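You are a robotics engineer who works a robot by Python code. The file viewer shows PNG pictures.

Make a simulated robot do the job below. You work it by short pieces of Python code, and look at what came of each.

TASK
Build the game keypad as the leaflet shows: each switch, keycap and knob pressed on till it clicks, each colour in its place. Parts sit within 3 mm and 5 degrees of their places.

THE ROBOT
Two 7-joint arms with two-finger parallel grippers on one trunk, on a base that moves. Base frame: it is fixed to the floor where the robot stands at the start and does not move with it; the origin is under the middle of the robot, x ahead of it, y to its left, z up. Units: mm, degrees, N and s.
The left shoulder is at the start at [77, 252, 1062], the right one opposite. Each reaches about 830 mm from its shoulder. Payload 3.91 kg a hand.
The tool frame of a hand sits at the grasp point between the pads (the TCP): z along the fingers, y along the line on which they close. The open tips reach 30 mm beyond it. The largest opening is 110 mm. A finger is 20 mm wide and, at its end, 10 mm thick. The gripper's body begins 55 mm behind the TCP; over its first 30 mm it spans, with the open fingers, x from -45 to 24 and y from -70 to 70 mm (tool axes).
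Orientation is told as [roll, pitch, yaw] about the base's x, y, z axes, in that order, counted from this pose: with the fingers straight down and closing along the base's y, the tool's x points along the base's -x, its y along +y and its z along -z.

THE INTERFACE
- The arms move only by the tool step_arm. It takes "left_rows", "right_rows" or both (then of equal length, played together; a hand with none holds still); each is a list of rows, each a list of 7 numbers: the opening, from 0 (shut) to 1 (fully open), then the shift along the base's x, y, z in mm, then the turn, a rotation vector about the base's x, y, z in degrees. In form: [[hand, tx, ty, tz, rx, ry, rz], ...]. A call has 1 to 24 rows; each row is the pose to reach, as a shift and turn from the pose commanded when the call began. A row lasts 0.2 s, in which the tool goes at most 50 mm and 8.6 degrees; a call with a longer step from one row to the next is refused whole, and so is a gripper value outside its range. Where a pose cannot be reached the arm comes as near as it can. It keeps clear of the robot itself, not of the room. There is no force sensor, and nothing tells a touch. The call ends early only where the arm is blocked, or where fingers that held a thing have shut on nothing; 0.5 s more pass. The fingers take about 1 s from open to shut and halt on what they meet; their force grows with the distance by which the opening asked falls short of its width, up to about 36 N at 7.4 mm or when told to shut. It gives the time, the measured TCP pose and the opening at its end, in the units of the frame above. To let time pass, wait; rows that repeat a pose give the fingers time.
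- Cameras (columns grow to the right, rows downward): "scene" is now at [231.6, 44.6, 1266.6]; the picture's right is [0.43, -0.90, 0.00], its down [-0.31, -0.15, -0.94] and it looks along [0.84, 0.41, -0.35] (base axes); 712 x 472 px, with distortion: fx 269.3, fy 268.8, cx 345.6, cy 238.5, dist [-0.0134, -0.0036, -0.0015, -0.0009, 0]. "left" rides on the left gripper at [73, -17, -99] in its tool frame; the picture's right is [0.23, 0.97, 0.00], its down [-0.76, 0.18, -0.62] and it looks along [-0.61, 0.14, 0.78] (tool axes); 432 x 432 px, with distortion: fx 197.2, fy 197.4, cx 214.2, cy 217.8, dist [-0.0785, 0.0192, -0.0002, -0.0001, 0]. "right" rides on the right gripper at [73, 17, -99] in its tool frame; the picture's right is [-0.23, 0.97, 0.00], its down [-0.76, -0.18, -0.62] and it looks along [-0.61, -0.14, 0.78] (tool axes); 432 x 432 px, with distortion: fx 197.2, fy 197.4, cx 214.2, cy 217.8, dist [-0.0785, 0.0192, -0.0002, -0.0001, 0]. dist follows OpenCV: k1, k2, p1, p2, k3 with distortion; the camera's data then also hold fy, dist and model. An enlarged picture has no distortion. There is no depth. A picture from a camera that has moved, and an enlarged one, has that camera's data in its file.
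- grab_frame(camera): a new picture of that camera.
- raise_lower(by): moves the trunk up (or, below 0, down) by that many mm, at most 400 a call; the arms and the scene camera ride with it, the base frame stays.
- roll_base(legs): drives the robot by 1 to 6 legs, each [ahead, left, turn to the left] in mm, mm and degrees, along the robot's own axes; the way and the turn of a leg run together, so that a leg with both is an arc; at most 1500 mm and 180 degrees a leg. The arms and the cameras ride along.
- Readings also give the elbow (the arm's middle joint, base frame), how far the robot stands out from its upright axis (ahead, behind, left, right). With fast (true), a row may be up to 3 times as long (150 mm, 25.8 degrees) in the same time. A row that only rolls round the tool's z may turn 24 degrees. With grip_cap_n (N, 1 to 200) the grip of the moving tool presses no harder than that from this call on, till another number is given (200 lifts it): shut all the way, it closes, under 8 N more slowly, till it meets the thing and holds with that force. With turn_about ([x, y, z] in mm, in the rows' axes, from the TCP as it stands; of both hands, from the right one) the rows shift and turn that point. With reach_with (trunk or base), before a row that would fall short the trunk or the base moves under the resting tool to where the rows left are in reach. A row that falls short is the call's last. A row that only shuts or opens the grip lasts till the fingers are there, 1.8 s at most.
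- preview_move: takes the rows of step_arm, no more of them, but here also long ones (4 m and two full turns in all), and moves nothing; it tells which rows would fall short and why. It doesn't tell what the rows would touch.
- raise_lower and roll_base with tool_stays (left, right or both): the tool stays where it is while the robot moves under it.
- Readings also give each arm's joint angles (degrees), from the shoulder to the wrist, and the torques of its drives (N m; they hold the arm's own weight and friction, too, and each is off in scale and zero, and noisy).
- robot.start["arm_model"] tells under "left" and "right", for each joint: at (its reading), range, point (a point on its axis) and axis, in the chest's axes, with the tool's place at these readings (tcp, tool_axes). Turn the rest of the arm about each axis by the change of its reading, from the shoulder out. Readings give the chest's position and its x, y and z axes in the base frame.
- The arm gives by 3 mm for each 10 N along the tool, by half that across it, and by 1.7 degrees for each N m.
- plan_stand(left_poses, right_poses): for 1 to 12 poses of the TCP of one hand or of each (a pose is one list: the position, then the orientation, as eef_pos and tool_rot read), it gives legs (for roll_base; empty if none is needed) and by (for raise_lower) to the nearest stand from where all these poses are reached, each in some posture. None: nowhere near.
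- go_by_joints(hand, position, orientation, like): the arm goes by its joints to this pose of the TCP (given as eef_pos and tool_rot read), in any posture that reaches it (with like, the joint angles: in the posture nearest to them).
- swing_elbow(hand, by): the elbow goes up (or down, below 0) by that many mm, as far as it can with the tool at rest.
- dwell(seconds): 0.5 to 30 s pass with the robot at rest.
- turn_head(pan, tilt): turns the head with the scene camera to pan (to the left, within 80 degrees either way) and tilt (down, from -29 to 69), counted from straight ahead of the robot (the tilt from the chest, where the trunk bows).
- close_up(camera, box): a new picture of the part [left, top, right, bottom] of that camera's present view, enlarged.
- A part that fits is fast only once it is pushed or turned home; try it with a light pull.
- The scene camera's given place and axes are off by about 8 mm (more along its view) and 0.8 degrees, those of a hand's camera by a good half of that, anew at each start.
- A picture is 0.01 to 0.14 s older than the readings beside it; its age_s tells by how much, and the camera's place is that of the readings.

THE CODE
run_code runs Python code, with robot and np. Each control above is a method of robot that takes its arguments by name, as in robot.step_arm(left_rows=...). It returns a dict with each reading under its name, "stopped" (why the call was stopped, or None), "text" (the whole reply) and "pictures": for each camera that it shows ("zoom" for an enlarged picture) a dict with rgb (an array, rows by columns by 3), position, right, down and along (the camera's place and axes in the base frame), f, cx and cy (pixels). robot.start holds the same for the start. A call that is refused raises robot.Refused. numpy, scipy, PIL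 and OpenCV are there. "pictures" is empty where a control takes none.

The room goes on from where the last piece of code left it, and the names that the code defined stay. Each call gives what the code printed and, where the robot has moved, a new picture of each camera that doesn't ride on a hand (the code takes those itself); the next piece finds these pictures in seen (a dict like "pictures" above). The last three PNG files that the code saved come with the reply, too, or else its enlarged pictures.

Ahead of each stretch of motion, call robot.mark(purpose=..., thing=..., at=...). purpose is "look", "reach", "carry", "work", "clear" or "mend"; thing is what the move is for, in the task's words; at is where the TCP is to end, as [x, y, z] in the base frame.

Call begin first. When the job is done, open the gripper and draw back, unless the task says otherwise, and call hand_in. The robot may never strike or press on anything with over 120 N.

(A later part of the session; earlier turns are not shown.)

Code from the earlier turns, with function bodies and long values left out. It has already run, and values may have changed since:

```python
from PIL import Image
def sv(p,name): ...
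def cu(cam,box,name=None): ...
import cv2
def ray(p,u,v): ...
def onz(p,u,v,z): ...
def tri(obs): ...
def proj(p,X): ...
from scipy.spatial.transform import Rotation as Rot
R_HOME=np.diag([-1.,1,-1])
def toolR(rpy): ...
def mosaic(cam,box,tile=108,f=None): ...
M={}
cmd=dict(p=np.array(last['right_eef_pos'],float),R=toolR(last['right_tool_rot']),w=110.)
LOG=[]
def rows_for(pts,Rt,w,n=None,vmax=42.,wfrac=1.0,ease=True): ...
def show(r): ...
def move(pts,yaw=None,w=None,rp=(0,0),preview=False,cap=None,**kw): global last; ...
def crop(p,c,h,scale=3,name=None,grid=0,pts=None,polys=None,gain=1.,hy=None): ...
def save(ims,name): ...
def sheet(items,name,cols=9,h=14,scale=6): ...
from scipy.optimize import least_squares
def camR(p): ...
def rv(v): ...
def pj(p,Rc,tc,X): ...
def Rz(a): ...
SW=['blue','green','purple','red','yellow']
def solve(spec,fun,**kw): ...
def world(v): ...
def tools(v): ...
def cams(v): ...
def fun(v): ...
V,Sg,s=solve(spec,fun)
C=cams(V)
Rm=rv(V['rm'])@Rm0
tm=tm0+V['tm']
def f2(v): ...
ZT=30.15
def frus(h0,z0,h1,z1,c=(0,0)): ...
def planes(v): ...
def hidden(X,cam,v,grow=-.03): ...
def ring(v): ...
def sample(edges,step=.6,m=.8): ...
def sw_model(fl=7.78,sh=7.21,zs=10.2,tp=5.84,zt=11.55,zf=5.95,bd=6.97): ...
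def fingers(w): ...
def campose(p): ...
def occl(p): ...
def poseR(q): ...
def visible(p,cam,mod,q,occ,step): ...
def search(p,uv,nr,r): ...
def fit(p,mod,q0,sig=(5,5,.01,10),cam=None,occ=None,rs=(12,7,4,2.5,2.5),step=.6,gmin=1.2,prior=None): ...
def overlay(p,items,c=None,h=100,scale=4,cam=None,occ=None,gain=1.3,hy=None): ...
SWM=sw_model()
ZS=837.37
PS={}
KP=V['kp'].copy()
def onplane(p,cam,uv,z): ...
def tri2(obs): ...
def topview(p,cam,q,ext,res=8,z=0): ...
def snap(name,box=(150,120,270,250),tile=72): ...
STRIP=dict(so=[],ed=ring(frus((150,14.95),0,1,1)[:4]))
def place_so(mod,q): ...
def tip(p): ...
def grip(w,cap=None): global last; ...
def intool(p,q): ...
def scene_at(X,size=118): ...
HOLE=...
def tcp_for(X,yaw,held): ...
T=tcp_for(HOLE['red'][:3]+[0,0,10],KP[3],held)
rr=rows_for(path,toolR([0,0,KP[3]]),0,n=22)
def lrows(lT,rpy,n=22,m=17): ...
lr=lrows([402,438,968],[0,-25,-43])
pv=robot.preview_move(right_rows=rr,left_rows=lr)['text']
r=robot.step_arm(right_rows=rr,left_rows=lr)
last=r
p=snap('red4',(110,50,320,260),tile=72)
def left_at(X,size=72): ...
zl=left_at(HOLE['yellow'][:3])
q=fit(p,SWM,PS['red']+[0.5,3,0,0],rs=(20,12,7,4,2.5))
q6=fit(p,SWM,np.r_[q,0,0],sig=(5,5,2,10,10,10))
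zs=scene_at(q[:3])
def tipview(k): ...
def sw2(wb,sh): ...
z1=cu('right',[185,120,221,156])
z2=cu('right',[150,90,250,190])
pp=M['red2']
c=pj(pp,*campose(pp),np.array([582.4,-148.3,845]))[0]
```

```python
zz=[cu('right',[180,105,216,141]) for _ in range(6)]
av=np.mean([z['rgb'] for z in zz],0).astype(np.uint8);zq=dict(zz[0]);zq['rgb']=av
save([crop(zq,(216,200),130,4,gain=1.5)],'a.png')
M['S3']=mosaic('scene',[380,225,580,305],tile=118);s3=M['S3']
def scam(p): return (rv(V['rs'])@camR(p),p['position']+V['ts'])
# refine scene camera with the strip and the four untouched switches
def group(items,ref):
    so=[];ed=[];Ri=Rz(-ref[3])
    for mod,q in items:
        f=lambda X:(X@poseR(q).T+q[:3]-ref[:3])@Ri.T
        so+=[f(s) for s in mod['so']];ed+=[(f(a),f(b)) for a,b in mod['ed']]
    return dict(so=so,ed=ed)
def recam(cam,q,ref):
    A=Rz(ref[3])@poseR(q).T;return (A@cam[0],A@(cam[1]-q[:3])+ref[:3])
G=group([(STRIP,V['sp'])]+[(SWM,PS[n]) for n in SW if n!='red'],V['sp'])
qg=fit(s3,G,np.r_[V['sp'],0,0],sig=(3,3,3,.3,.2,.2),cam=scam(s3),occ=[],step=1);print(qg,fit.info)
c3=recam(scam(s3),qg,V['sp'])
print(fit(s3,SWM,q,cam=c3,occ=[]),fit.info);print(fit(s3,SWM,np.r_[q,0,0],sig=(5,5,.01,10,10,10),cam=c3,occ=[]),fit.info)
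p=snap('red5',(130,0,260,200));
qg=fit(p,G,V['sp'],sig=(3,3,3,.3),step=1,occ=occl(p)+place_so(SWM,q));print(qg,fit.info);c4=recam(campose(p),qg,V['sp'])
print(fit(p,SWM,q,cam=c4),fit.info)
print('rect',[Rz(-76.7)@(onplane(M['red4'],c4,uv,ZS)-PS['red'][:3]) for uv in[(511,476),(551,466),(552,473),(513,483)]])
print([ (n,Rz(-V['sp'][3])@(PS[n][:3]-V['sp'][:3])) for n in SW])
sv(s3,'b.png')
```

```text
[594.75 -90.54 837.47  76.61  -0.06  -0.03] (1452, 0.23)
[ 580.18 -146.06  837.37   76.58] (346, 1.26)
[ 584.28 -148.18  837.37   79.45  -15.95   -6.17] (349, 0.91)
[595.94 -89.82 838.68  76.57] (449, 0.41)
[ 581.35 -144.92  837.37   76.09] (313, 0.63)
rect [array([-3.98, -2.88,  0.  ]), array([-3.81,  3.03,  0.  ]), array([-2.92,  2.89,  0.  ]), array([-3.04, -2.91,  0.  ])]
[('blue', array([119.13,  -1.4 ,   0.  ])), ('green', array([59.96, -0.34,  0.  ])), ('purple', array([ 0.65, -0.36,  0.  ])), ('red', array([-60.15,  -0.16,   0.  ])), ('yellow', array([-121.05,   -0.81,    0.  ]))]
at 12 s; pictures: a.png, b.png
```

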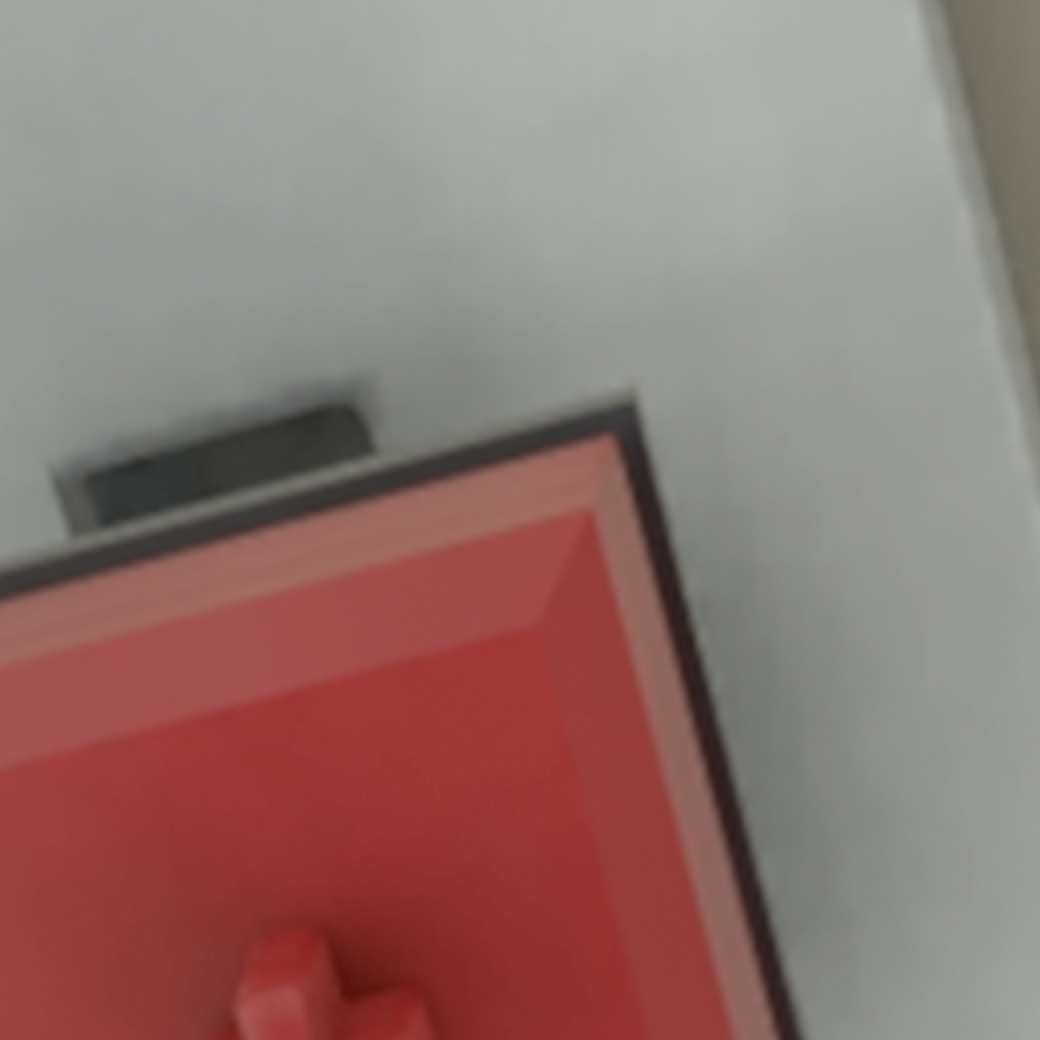

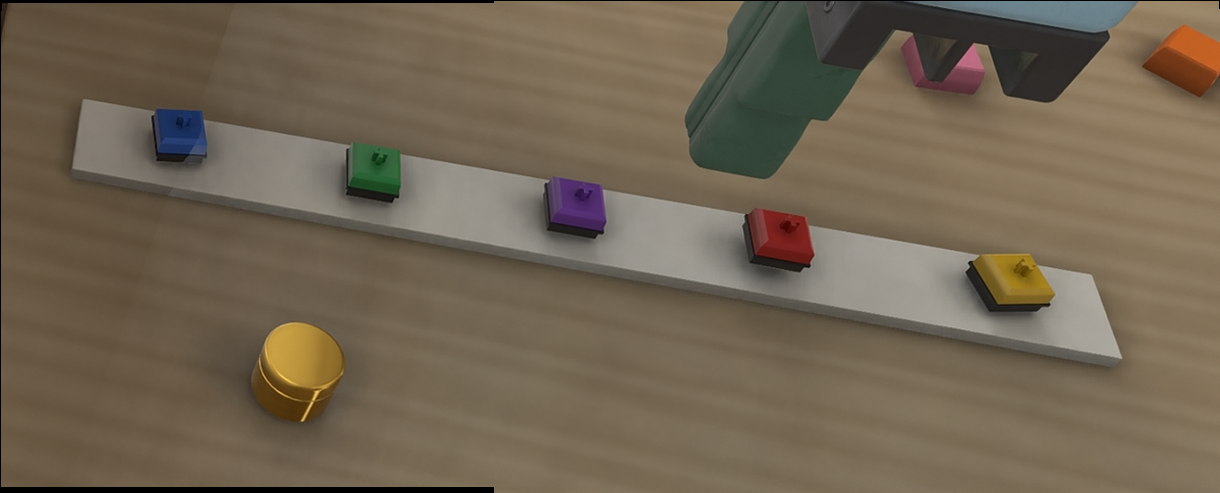

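```python
qa=fit(s3,SWM,[581.5,-144,ZS,76.3],cam=c3,occ=[],rs=(8,5,3,2));print(qa,fit.info)
X=tri2([(s3,c3,(791.5,222.5)),(M['red4'],c4,(544,559))]);print(X)
qa=fit(s3,SWM,np.r_[X-[0,0,15],76.3],cam=c3,occ=[],rs=(4,3,2));print(qa,fit.info)
qb=fit(p,SWM,qa,cam=c4,rs=(6,4,3,2));print(qb,fit.info)
save([overlay(s3,[(SWM,qa)],cam=c3,occ=[],h=60,scale=6),overlay(p,[(SWM,qb),(G,V['sp'])],cam=c4,h=120,scale=3)],'a.png')
a=cu('scene',[228,62,300,135],'b.png')
```

```text
[ 580.35 -143.74  837.37   76.42] (334, 0.72)
[ 580.97 -145.06  854.46]
[ 581.65 -145.23  839.46   76.34] (355, 0.37)
[ 581.47 -145.44  839.46   76.22] (297, 0.77)
at 12 s; pictures: a.png, b.png
```

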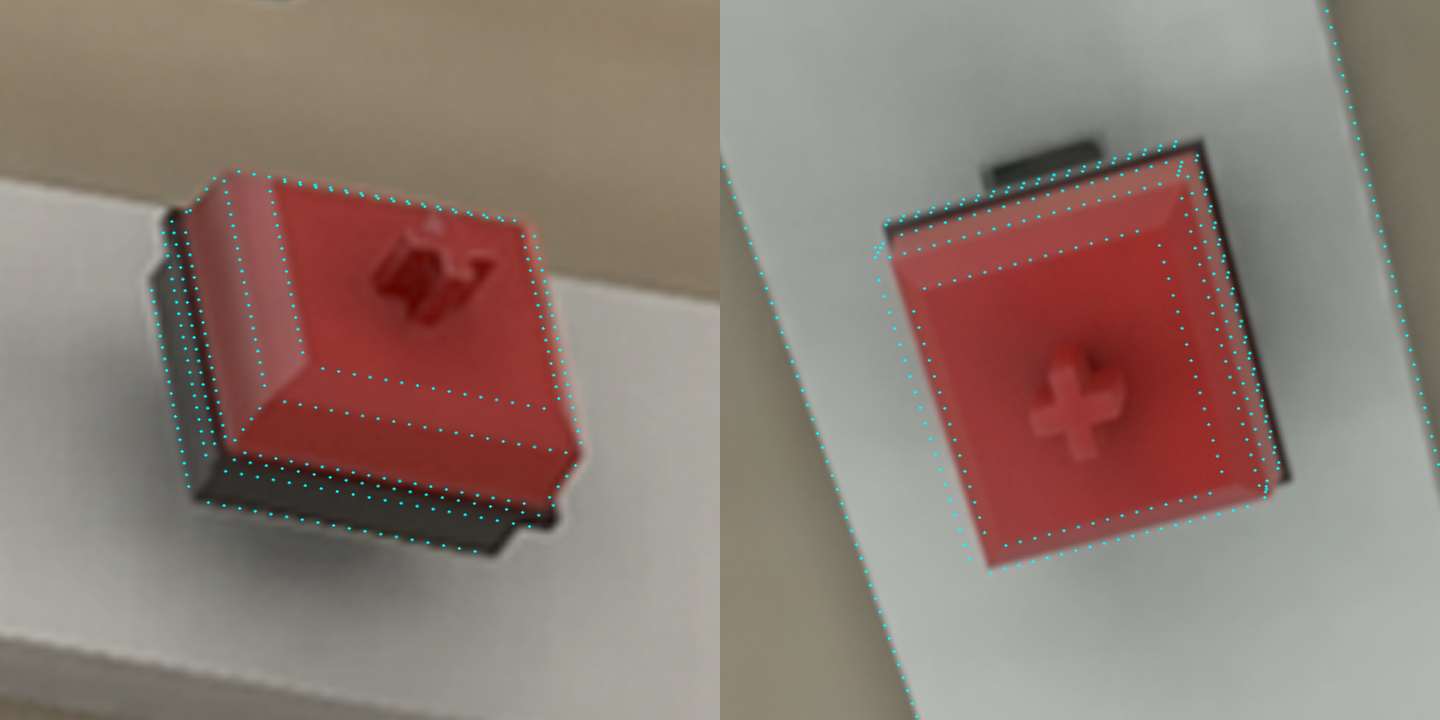

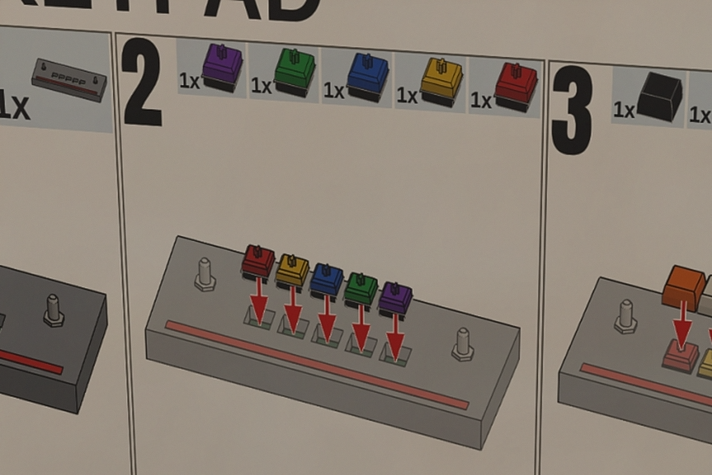

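```python
def fitn(views,mod,q0,sig=(5,5,5,10),rs=(6,4,2.5,2.5),step=.6,gmin=1.2):
    q=np.array(q0,float);pr=q.copy();sig=np.array(sig,float)
    for r in rs:
        D=[]
        for p,cam,occ in views:
            md=mod(q,cam) if callable(mod) else mod
            X,T,I=visible(p,cam,md,q,occ,step);R=poseR(q)
            uv=pj(p,*cam,X@R.T+q[:3]);t=pj(p,*cam,(X+.1*T)@R.T+q[:3])-uv;t/=np.linalg.norm(t,axis=1)[:,None];nr=np.stack([-t[:,1],t[:,0]],1)
            d,g=search(p,uv,nr,r);ok=g>gmin;D.append((p,cam,X[ok],(uv+nr*d[:,None])[ok],nr[ok],np.minimum(g[ok]/8,1)**.5))
        e=lambda q:np.concatenate([((pj(p,*cam,X@poseR(q).T+q[:3])-tg)*nr).sum(1) for p,cam,X,tg,nr,w in D]);wt=np.concatenate([d[-1] for d in D]);sc=max(.6,r/4)
        q=least_squares(lambda q:np.r_[(lambda x:wt*np.sign(x)*np.sqrt(np.log1p((x/sc)**2)))(e(q))*.4,(q-pr)/sig],q,x_scale=np.minimum(sig,1)).x
    E=e(q);fit.info=(len(E),round(float(np.median(abs(E))),2));return q
def fitms(p,mod,q0,spread=1.,**kw):   # several starts, keep the best
    best=None
    for dx,dy in [(0,0),(1,1),(1,-1),(-1,1),(-1,-1)]:
        s=np.array(q0,float);s[:2]+=(Rz(s[3])@[dx*spread,dy*spread,0])[:2]
        q=fit(p,mod,s,prior=q0,**kw);sc=np.exp(-.5*(fit.E[0]/.8)**2).sum()
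        if best is None or sc>best[0]: best=(sc,q,fit.info,fit.E)
    fit.info=best[2];fit.E=best[3];return best[1]
qg=fitms(p,G,V['sp'],sig=(3,3,3,.3),step=1,occ=occl(p)+place_so(SWM,q));print(qg,fit.info);c4=recam(campose(p),qg,V['sp'])
for z in (838.5,839.5,840.5): print(fitms(p,SWM,[581,-145,z,76.2],cam=c4),fit.info, fitms(s3,SWM,np.r_[qa[:2]+(z-qa[2])*np.array([-.73,.77]),z,76.2],spread=.5,cam=c3,occ=[],rs=(4,3,2)),fit.info)
print(np.abs(p['tcp']-M['red4']['tcp']))
```

```text
[596.34 -90.14 836.59  76.59] (452, 0.27)
[ 581.11 -144.42  838.5    76.14] (313, 0.44) [ 582.35 -145.95  838.5    76.34] (355, 0.38)
[ 580.92 -144.6   839.5    76.08] (313, 0.64) [ 581.62 -145.2   839.5    76.32] (355, 0.37)
[ 580.72 -144.81  840.5    75.97] (313, 0.85) [ 580.89 -144.46  840.5    76.28] (355, 0.39)
[0. 0. 0.]
at 12 s; pictures: none, as the robot has not moved
```

```python
PS['red']=np.array([580.9,-144.7,840.35,76.2])
T=np.r_[PS['red'][:2],PS['red'][2]+3.2+ZT]
robot.mark(purpose='mend',thing='red switch',at=list(map(float,T)))
move([T+[0,0,40],T+[0,0,15],T],yaw=76.2,w=27,wfrac=.4,n=8)
def strip_z(p,skip=()):
    occ=occl(p)+sum([place_so(SWM,PS[n]) for n in SW if n not in skip],[])
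    return fit(p,STRIP,V['sp'],sig=(3,3,5,2),occ=occ,rs=(20,12,6,3,2.5))
p=snap('red6');qs=strip_z(p);print(qs,fit.info)
q=fitms(p,SWM,np.r_[PS['red'][:2],qs[2]+3,76.2]);print(q,fit.info,intool(p,q))
z=scene_at(q[:3])
save([overlay(p,[(SWM,q),(STRIP,qs)],h=200,scale=2),crop(z,(356,237),130,3,gain=1.3)],'a.png')
```

```text
t 14.2 pos [579.3, -144.7, 874.7] rot [0.1, 0.0, 76.2] w 28.1 | cmd [ 580.9 -144.7  873.7] | stop None None
   q [117.0, 72.2, -83.5, 119.5, 89.4, -92.1, -19.0] tq [12.04, 0.88, 6.13, 1.06, 0.04, -0.16, 0.04] chest [147.0, 140.8, 1072.9]
   extra {"right joints allow a turn about the tool's z of": [190.0, -150.0]}
[594.57 -90.49 838.79  76.63] (143, 0.07)
[ 580.51 -145.06  841.79   76.17] (335, 0.72) [-0.06 -1.31 -2.75 -0.1  -0.   -0.03]
at 14 s; pictures: scene, a.png
```

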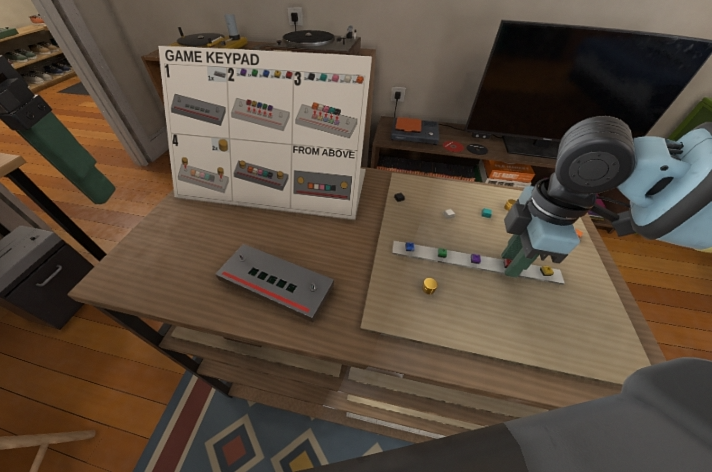

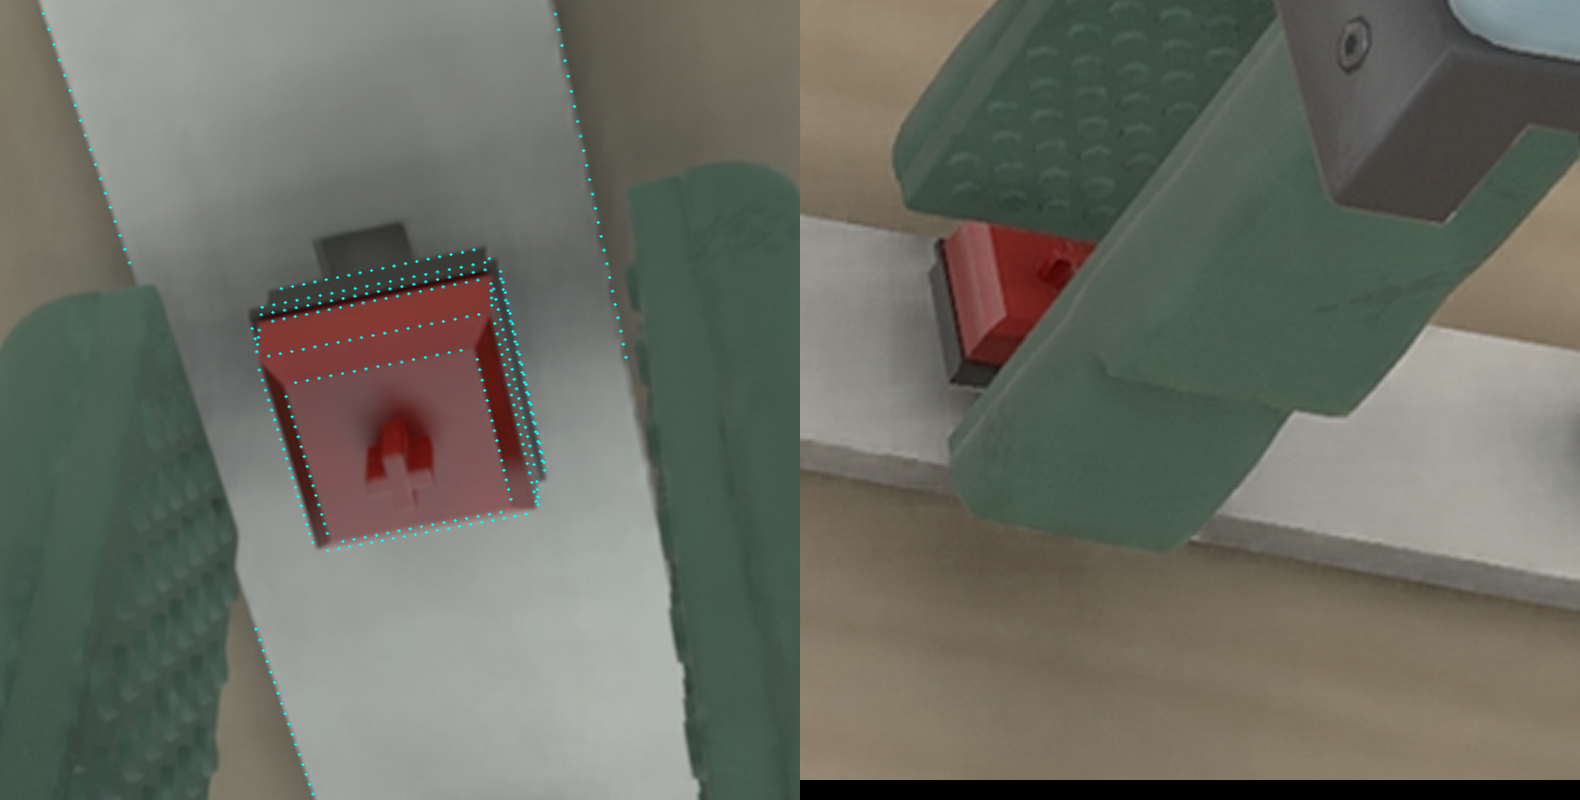

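```python
def steps(seq,cap=None,left=None):
    """seq: list of (position, width[, yaw])"""
    global last
    rows=[];R=cmd['R']
    for s in seq:
        if len(s)>2: R=toolR([0,0,s[2]]) if np.isscalar(s[2]) else s[2]
        rows.append([s[1]/110.]+list(map(float,np.array(s[0])-cmd['p']))+list(map(float,Rot.from_matrix(R@cmd['R'].T).as_rotvec(degrees=True))))
    k={} if cap is None else dict(grip_cap_n=cap)
    r=robot.step_arm(right_rows=rows,**k);cmd.update(p=np.array(seq[-1][0],float),w=seq[-1][1],R=R);last=r;LOG.append((dict(cmd),{k:v for k,v in r.items() if k!='pictures'}));show(r);return r
def show(r):
    print('t',r['t'],'pos',r['right_eef_pos'],'rot',r['right_tool_rot'],'w',r['right_width'],'| cmd',cmd['p'],'tq',r['right_joint torques'][:4],'chest',r['chest position'][2])
    if r['stopped'] or r.get('cut short'):
        cmd.update(p=np.array(r['right_eef_pos']),R=toolR(r['right_tool_rot']));raise RuntimeError(r['text'])
    ex={k:v for k,v in r.items() if k not in robot.start and 'allow a turn' not in k}
    if ex: print('   extra',ex)
P1=cmd['p']+Rz(76.2)@[0,-1.2,0]+[0,0,.2]
steps([(P1,22),(P1,0)],cap=15)
p=snap('red7');qs=strip_z(p);print(qs,fit.info)
q=fitms(p,SWM,np.r_[tip(p)[:2],qs[2]+3,76.2]);print(q,fit.info,intool(p,q))
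z=scene_at(q[:3])
save([overlay(p,[(SWM,q),(STRIP,qs)],h=130,scale=3),crop(z,(356,237),130,3,gain=1.3)],'a.png')
```

```text
t 15.3 pos [581.1, -144.5, 874.7] rot [0.2, 0.0, 76.1] w 14.7 | cmd [ 582.07 -144.99  873.9 ] tq [12.6, 0.5, 6.43, 1.21] chest 1072.9
[594.78 -90.54 837.61  76.6 ] (109, 0.06)
[ 580.88 -144.48  840.61   76.29] (172, 0.65) [-0.04  0.1  -3.94 -0.2   0.    0.19]
at 15 s; pictures: scene, a.png
```

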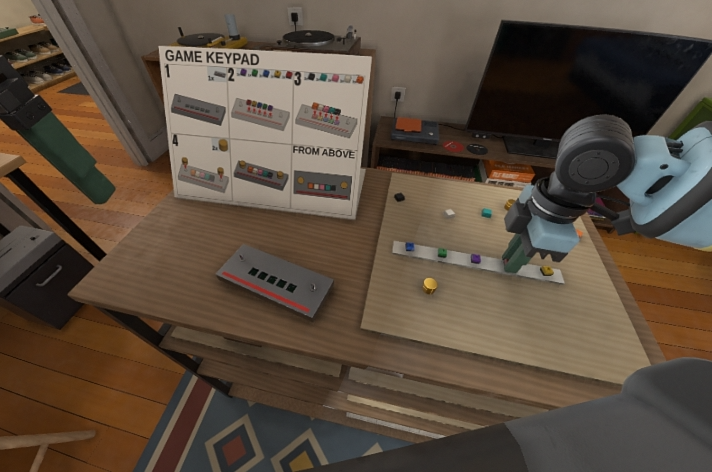

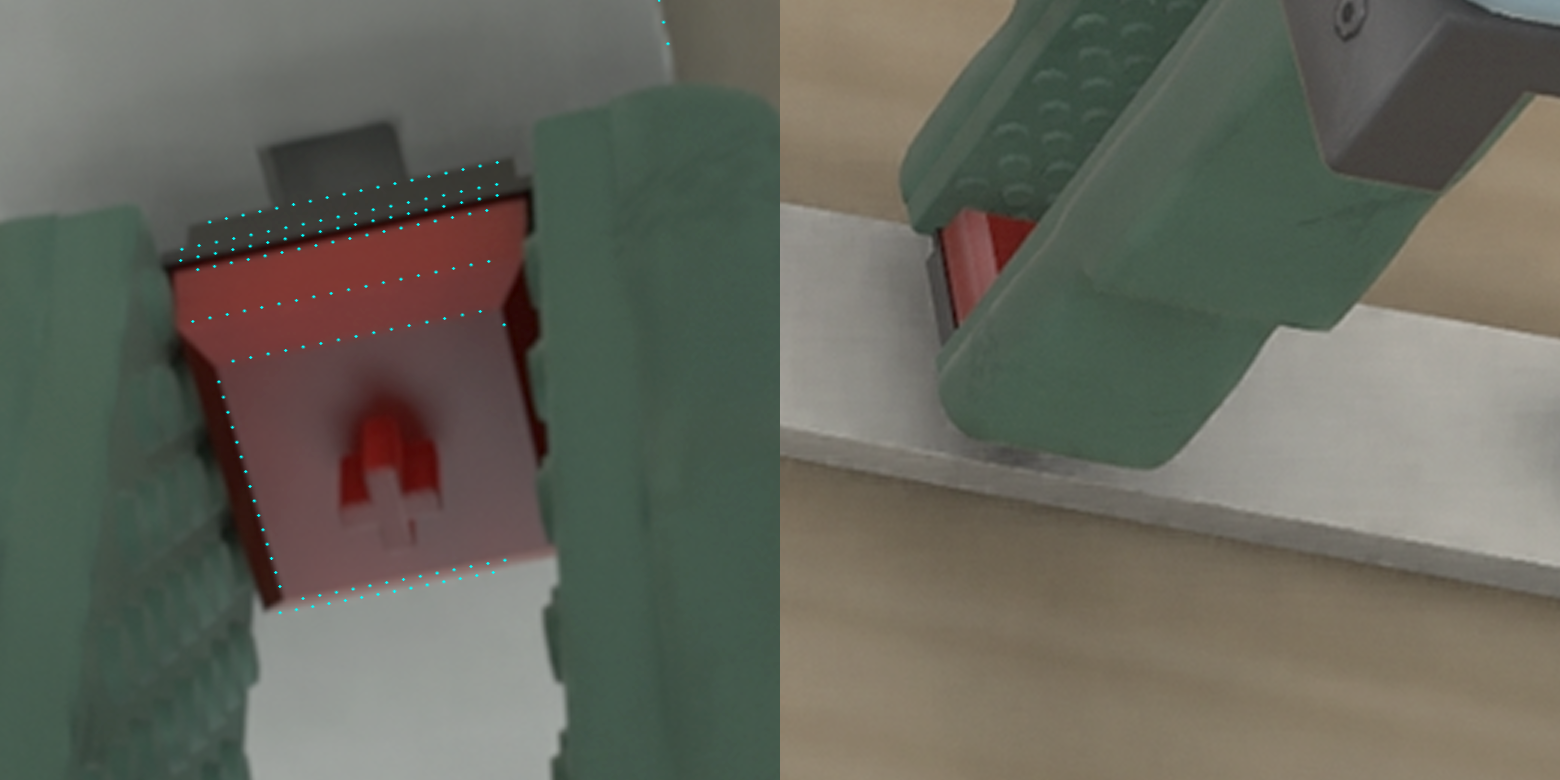

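```python
held=intool(p,q)[:3]
def held_pose(p,held):
    Rt=toolR(p['rpy']);X=tip(p)+Rt@R_HOME@held[:3];return np.r_[X,p['rpy'][2]]
robot.mark(purpose='carry',thing='red switch',at=list(map(float,tcp_for(HOLE['red'][:3]-[0,0,3],KP[3],held))))
move([cmd['p']+[0,0,5]],n=2)
p=snap('red8');q=fitms(p,SWM,held_pose(p,held));print(q,fit.info,intool(p,q))
c=pj(p,*campose(p),q[:3]+[0,0,6])[0]
save([crop(M['red7'],c,130,3,gain=1.3),crop(p,c,130,3,gain=1.3)],'a.png')
```

```text
t 16.0 pos [581.2, -144.8, 880.5] rot [0.1, 0.0, 76.1] w 14.6 | cmd [ 582.07 -144.99  878.9 ] tq [12.6, -0.11, 6.27, 0.63] chest 1072.9
[ 581.96 -145.01  846.41   76.43] (174, 0.68) [-0.03 -0.85 -3.94 -0.1   0.    0.33]
at 16 s; pictures: scene, a.png
```

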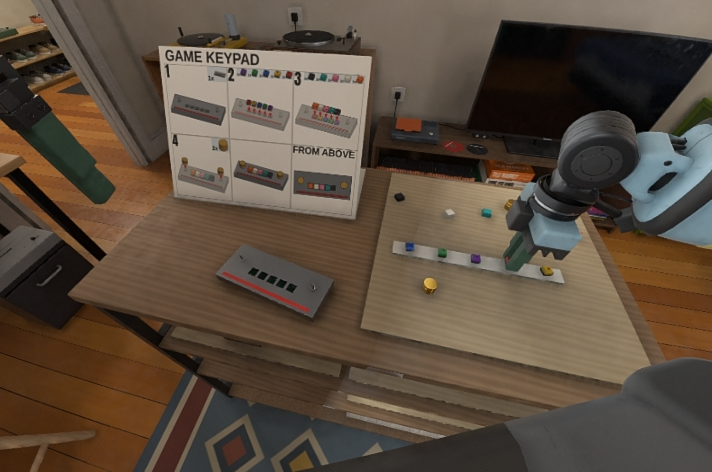

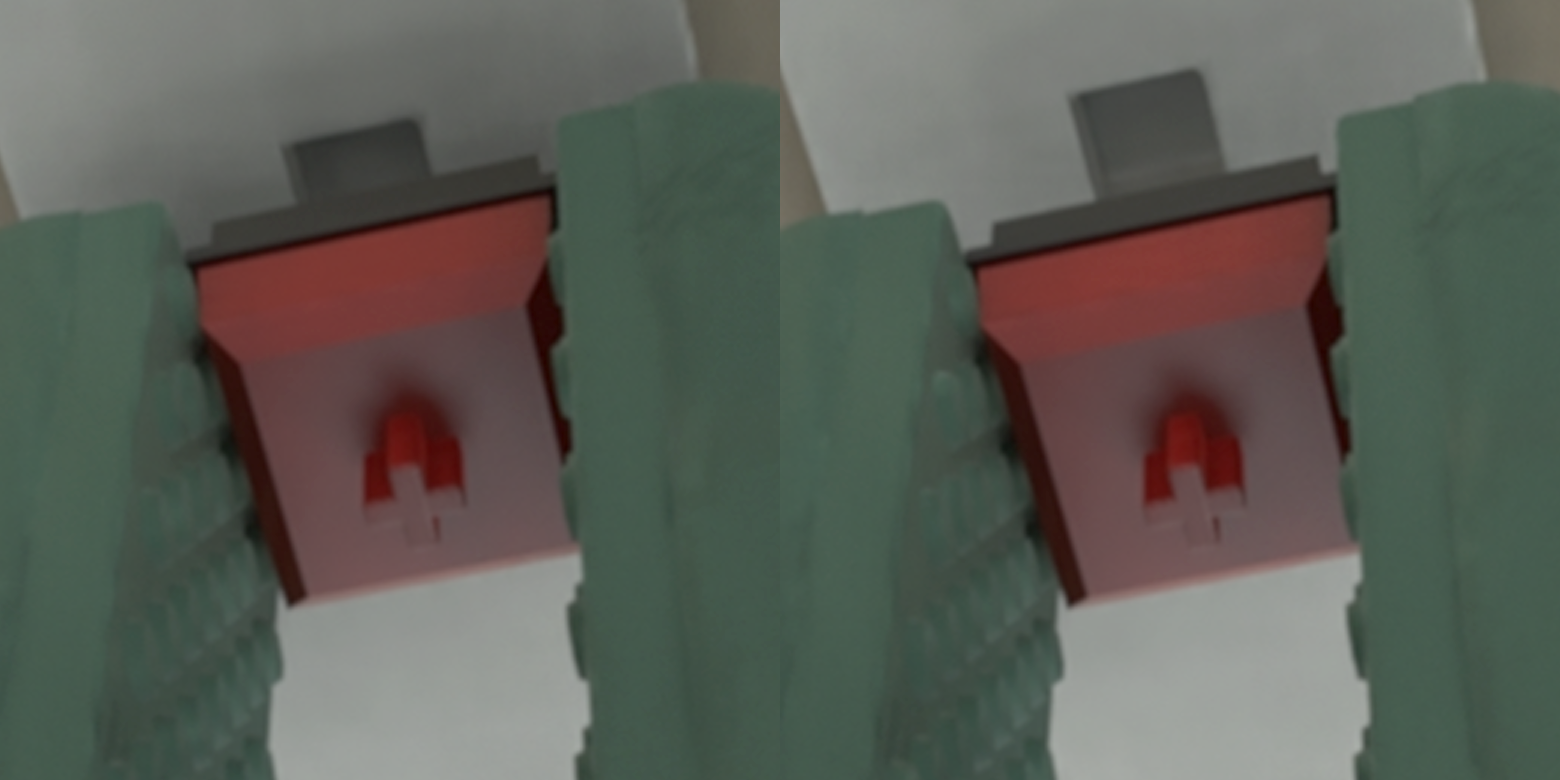

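```python
held=np.array([0,0,-3.9])
T=tcp_for(HOLE['red'][:3]+[0,0,10],KP[3],held)
rr=rows_for([cmd['p']+[0,0,45],T+[0,0,40],T],toolR([0,0,KP[3]]),0,n=22)
lp=np.array(last['left_eef_pos']);lR=toolR(last['left_tool_rot'])
lr=lrows([402,438,968],[0,-25,-43],m=15)
pv=robot.preview_move(right_rows=rr,left_rows=lr)['text'];print(pv)
assert pv.startswith('every')
r=robot.step_arm(right_rows=rr,left_rows=lr);cmd.update(p=T.copy(),R=toolR([0,0,KP[3]]));last=r;show(r);print(r['left_eef_pos'],r['left_tool_rot'],r['right_joint angles'])
p=snap('red9',(110,30,320,260),tile=72);sv(p,'a.png')
zl=left_at(HOLE['yellow'][:3]);zs=scene_at(HOLE['yellow'][:3])
save([left_at.full['rgb'],zl['rgb'],zs['rgb']],'b.png')
```

```text
every row is in reach
t 20.7 pos [568.4, 305.9, 887.0] rot [-0.1, 0.3, 65.2] w 14.6 | cmd [568.15 305.18 886.36] tq [19.33, -0.02, 6.16, 1.28] chest 1072.7
[400.4, 438.8, 968.7] [0.0, -24.9, -42.8] [122.5, -3.4, -87.5, 74.1, 89.6, -92.6, 22.2]
at 21 s; pictures: scene, a.png, b.png
```

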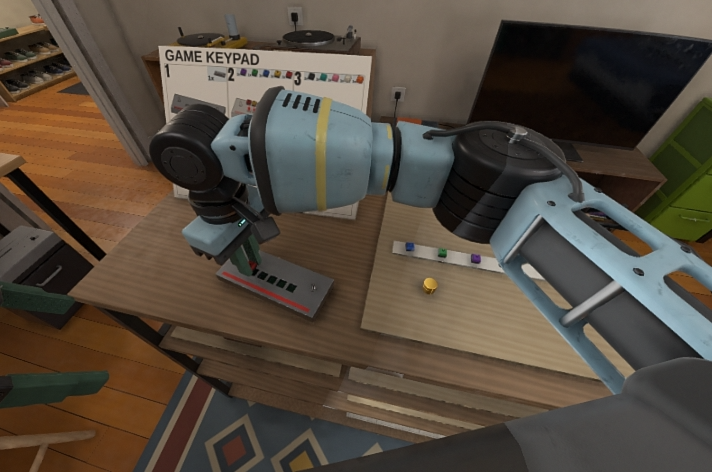

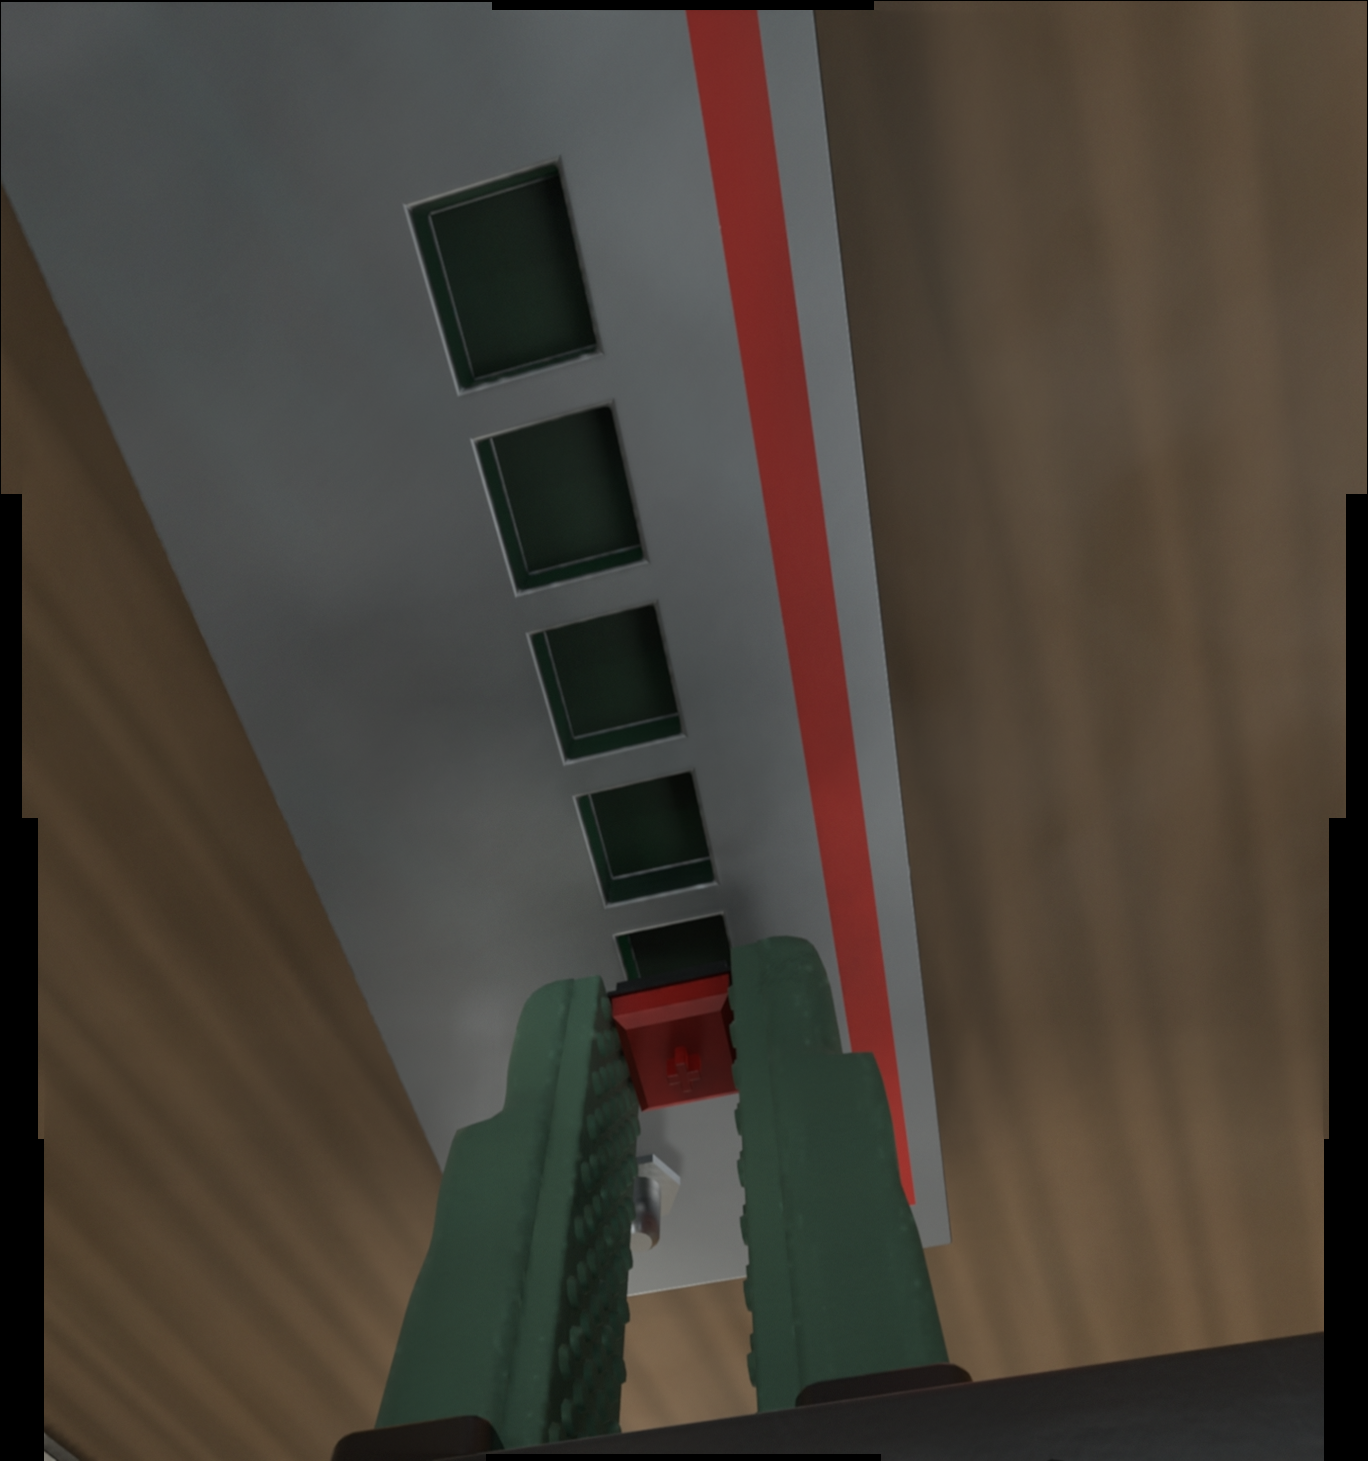

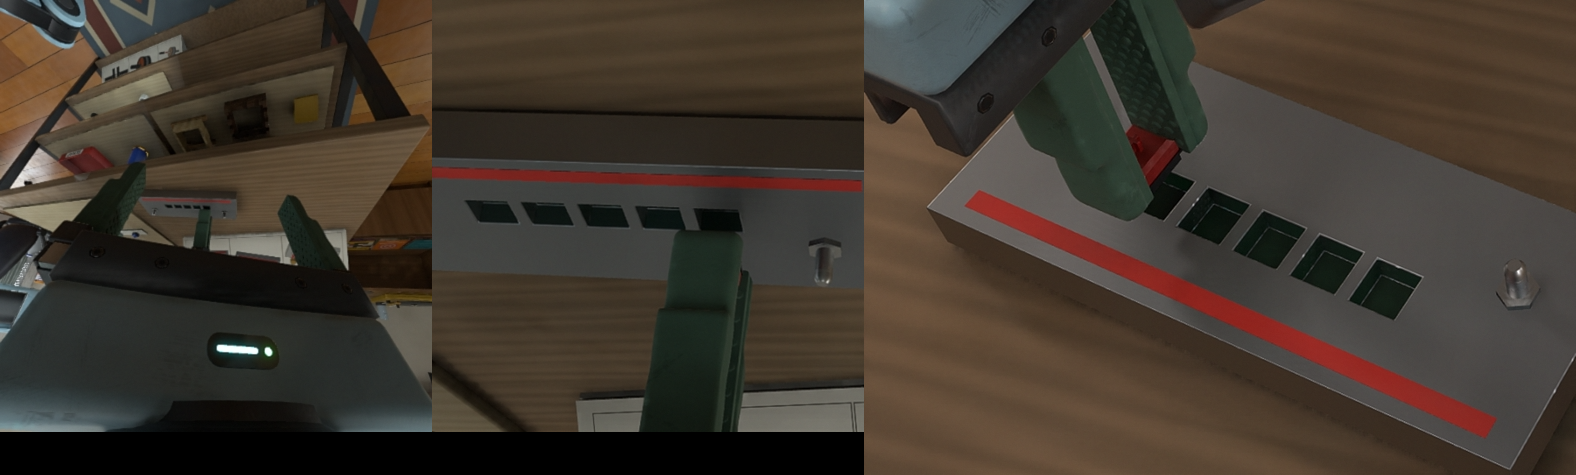

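```python
PITCH=19.05;HY=6.0
def kp_model(hh=7.15,ox=95,oy=37.5,s0=26.9,s1=32.95,sx=85.2):
    ed=ring(frus((ox,oy),-.2,1,1)[:4])+ring(frus((sx,(s1-s0)/2),0.05,1,1,(0,(s0+s1)/2))[:4])
    X,T,I=sample(ed,2.0)
    eh=sum([ring(frus(hh,-.3,1,1,((2-i)*PITCH,HY))[:4]) for i in range(5)],[])
    X2,T2,I2=sample(eh,1.0)
    return dict(so=[],ed=ed+eh,XT=(np.vstack([X,X2]),np.vstack([T,T2]),np.r_[I,I2+8]))
KM=kp_model()
occ=occl(p)+place_so(SWM,held_pose(p,held))
qk=fit(p,KM,np.r_[KP,0,0],sig=(5,5,5,2,.5,.5),occ=occ,rs=(24,14,8,4,2.5,2.5));print(qk,fit.info,KP)
E,I=fit.E;print({int(i):round(float(np.median(E[I==i])),2) for i in np.unique(I)})
print(fit(p,KM,qk[:4],sig=(5,5,5,2),occ=occ,rs=(4,2.5,2.5)),fit.info)
cR=recam(campose(p),qk,KP)
def tool_from_cam(c): 
    Rt=c[0]@Rm.T;return Rt,c[1]-Rt@tm
Rt,tt=tool_from_cam(cR);print('tool',tt,Rot.from_matrix(Rt@R_HOME).as_euler('xyz',degrees=True))
occF=[f@Rt.T+tt for f in fingers(p['w'])]
qh=np.r_[tt+Rt@([0,0,ZT]+R_HOME@held),KP[3]]
qs_=fit(zs,KM,np.r_[KP,0,0],sig=(3,3,3,.3,.15,.15),cam=scam(zs),occ=occF+place_so(SWM,qh));print(qs_,fit.info);cS=recam(scam(zs),qs_,KP)
q2=fitn([(p,cR,occF),(zs,cS,occF)],SWM,qh,rs=(4,3,2,2));print(qh,q2,fit.info)
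inK=lambda X:Rz(-KP[3])@(np.array(X[:3])-KP[:3])
print(inK(qh),inK(q2))
save([overlay(p,[(SWM,q2),(KM,KP)],cam=cR,occ=occF,h=150,scale=3,gain=1.7),overlay(zs,[(SWM,q2),(KM,KP)],cam=cS,occ=occF,h=70,scale=6,gain=1.7)],'a.png')
```

```text
[557.55 267.63 844.26  65.19  -0.68   0.2 ] (442, 0.57) [557.55 268.06 842.31  65.19]
{0: -1.29, 2: -0.08, 3: 0.08, 4: 0.71, 6: 0.01, 8: -0.29, 9: -0.58, 10: -0.83, 12: -0.25, 13: -0.82, 14: -1.0, 15: 0.18, 16: -0.37, 17: -0.2, 18: -1.03, 19: -0.95, 20: -0.4, 21: 1.16, 22: -1.13, 23: -1.75, 24: -0.44, 25: -0.18, 26: -1.22, 27: -0.09}
[557.53 267.63 844.45  65.27] (437, 0.68)
tool [568.25 305.82 885.54] [ 0.01 -0.4  65.2 ]
[556.   267.21 844.76  65.12  -0.3   -0.12] (575, 0.26)
[568.35 306.04 851.49  65.19] [567.99 305.89 851.78  65.43] (336, 0.41)
[39.    6.13  9.18] [38.72  6.39  9.47]
at 21 s; pictures: a.png
```

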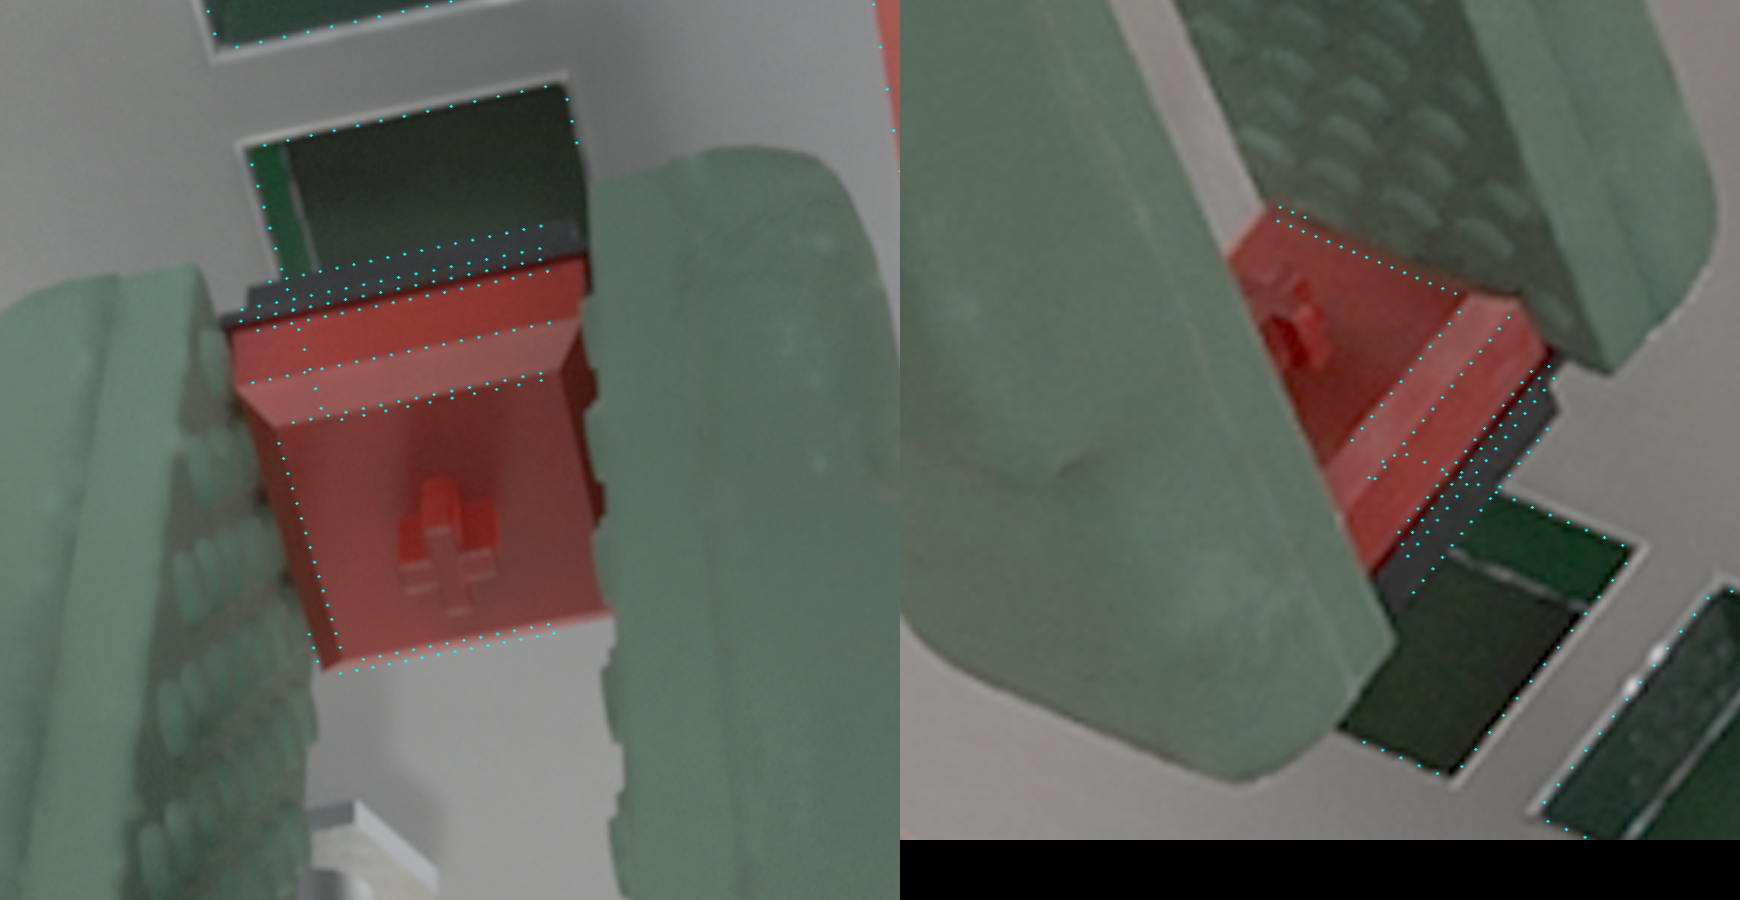

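```python
def fitshape(views,modf,s0,ssig,sig=(5,5,5,2,.4,.4),rs=(4,2.5,2),step=1.,shared=False):
    """views: (p,cam,occ,q0); modf(*s)->model"""
    s=np.array(s0,float);Q=[np.array(v[3],float) for v in (views[:1] if shared else views)];n=len(Q[0])
    x=np.r_[s,np.concatenate(Q)];x0=x.copy();sg=np.r_[np.broadcast_to(ssig,len(s)),np.tile(sig,len(Q))]
    gq=lambda x,i:x[len(s)+n*(0 if shared else i):][:n]
    for r in rs:
        D=[]
        for i,(p,cam,occ,_) in enumerate(views):
            md=modf(*x[:len(s)]);q=gq(x,i)
            if callable(md): md=md(q,cam)
            md={k:md[k] for k in('so','ed')};E=np.array(md['ed'])
            X,T,I=visible(p,cam,md,q,occ,step);R=poseR(q);U=np.linalg.norm(X-E[I,0],axis=1)/np.linalg.norm(E[I,1]-E[I,0],axis=1)
            uv=pj(p,*cam,X@R.T+q[:3]);t=pj(p,*cam,(X+.1*T)@R.T+q[:3])-uv;t/=np.linalg.norm(t,axis=1)[:,None];nr=np.stack([-t[:,1],t[:,0]],1)
            d,g=search(p,uv,nr,r);ok=g>1.2;D.append((p,cam,I[ok],U[ok,None],(uv+nr*d[:,None])[ok],nr[ok],np.minimum(g[ok]/8,1)**.5))
        def e(x):
            m0=modf(*x[:len(s)]);out=[]
            for i,(p,cam,I,U,tg,nr,w) in enumerate(D):
                q=gq(x,i);E=np.array((m0(q,cam) if callable(m0) else m0)['ed']);X=E[I,0]*(1-U)+E[I,1]*U;out.append(((pj(p,*cam,X@poseR(q).T+q[:3])-tg)*nr).sum(1))
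            return out
        wt=np.concatenate([d[-1] for d in D]);sc=max(.6,r/4)
        x=least_squares(lambda x:np.r_[(lambda y:wt*np.sign(y)*np.sqrt(np.log1p((y/sc)**2)))(np.concatenate(e(x)))*.4,(x-x0)/sg],x,x_scale=np.minimum(sg,1)).x
    print('res',[round(float(np.median(abs(a))),2) for a in e(x)])
    return x[:len(s)],[gq(x,i) for i in range(len(Q))]
def kpm(hh,ox,oy,s0,s1,sx,pitch,hy,hz,oz,sz):
    ed=ring(frus((ox,oy),oz,1,1)[:4])+ring(frus((sx,(s1-s0)/2),sz,1,1,(0,(s0+s1)/2))[:4])
    eh=sum([ring(frus(hh,hz,1,1,((2-i)*pitch,hy))[:4]) for i in range(5)],[])
    return dict(so=[],ed=ed+eh)
M['R1']['w']=110
sk,Qs=fitshape([(M['S2'],C['S2'],[],np.r_[KP,0,0]),(M['L1'],C['L1'],[],np.r_[KP,0,0]),(M['R1'],C['R1'],occl(M['R1']),np.r_[KP,0,0]),(p,campose(p),occ,qk)],kpm,[7.15,95,37.5,26.9,32.95,85.2,19.05,6,-.3,-.2,.05],[.3,.3,.3,.3,.3,.3,.001,.3,.01,.2,.2])
print(sk);print(np.array(Qs))
```

```text
res [0.18, 0.09, 0.22, 0.13]
[ 7.25 95.12 37.82 26.99 32.99 85.14 19.05  5.93 -0.3  -0.23  0.27]
[[556.82 267.6  843.62  65.14  -0.2    0.03]
 [557.58 268.18 842.84  65.26  -0.07  -0.21]
 [557.   267.16 843.76  65.2   -0.14   0.14]
 [557.74 267.86 843.34  65.24  -0.45   0.05]]
at 21 s; pictures: none, as the robot has not moved
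```

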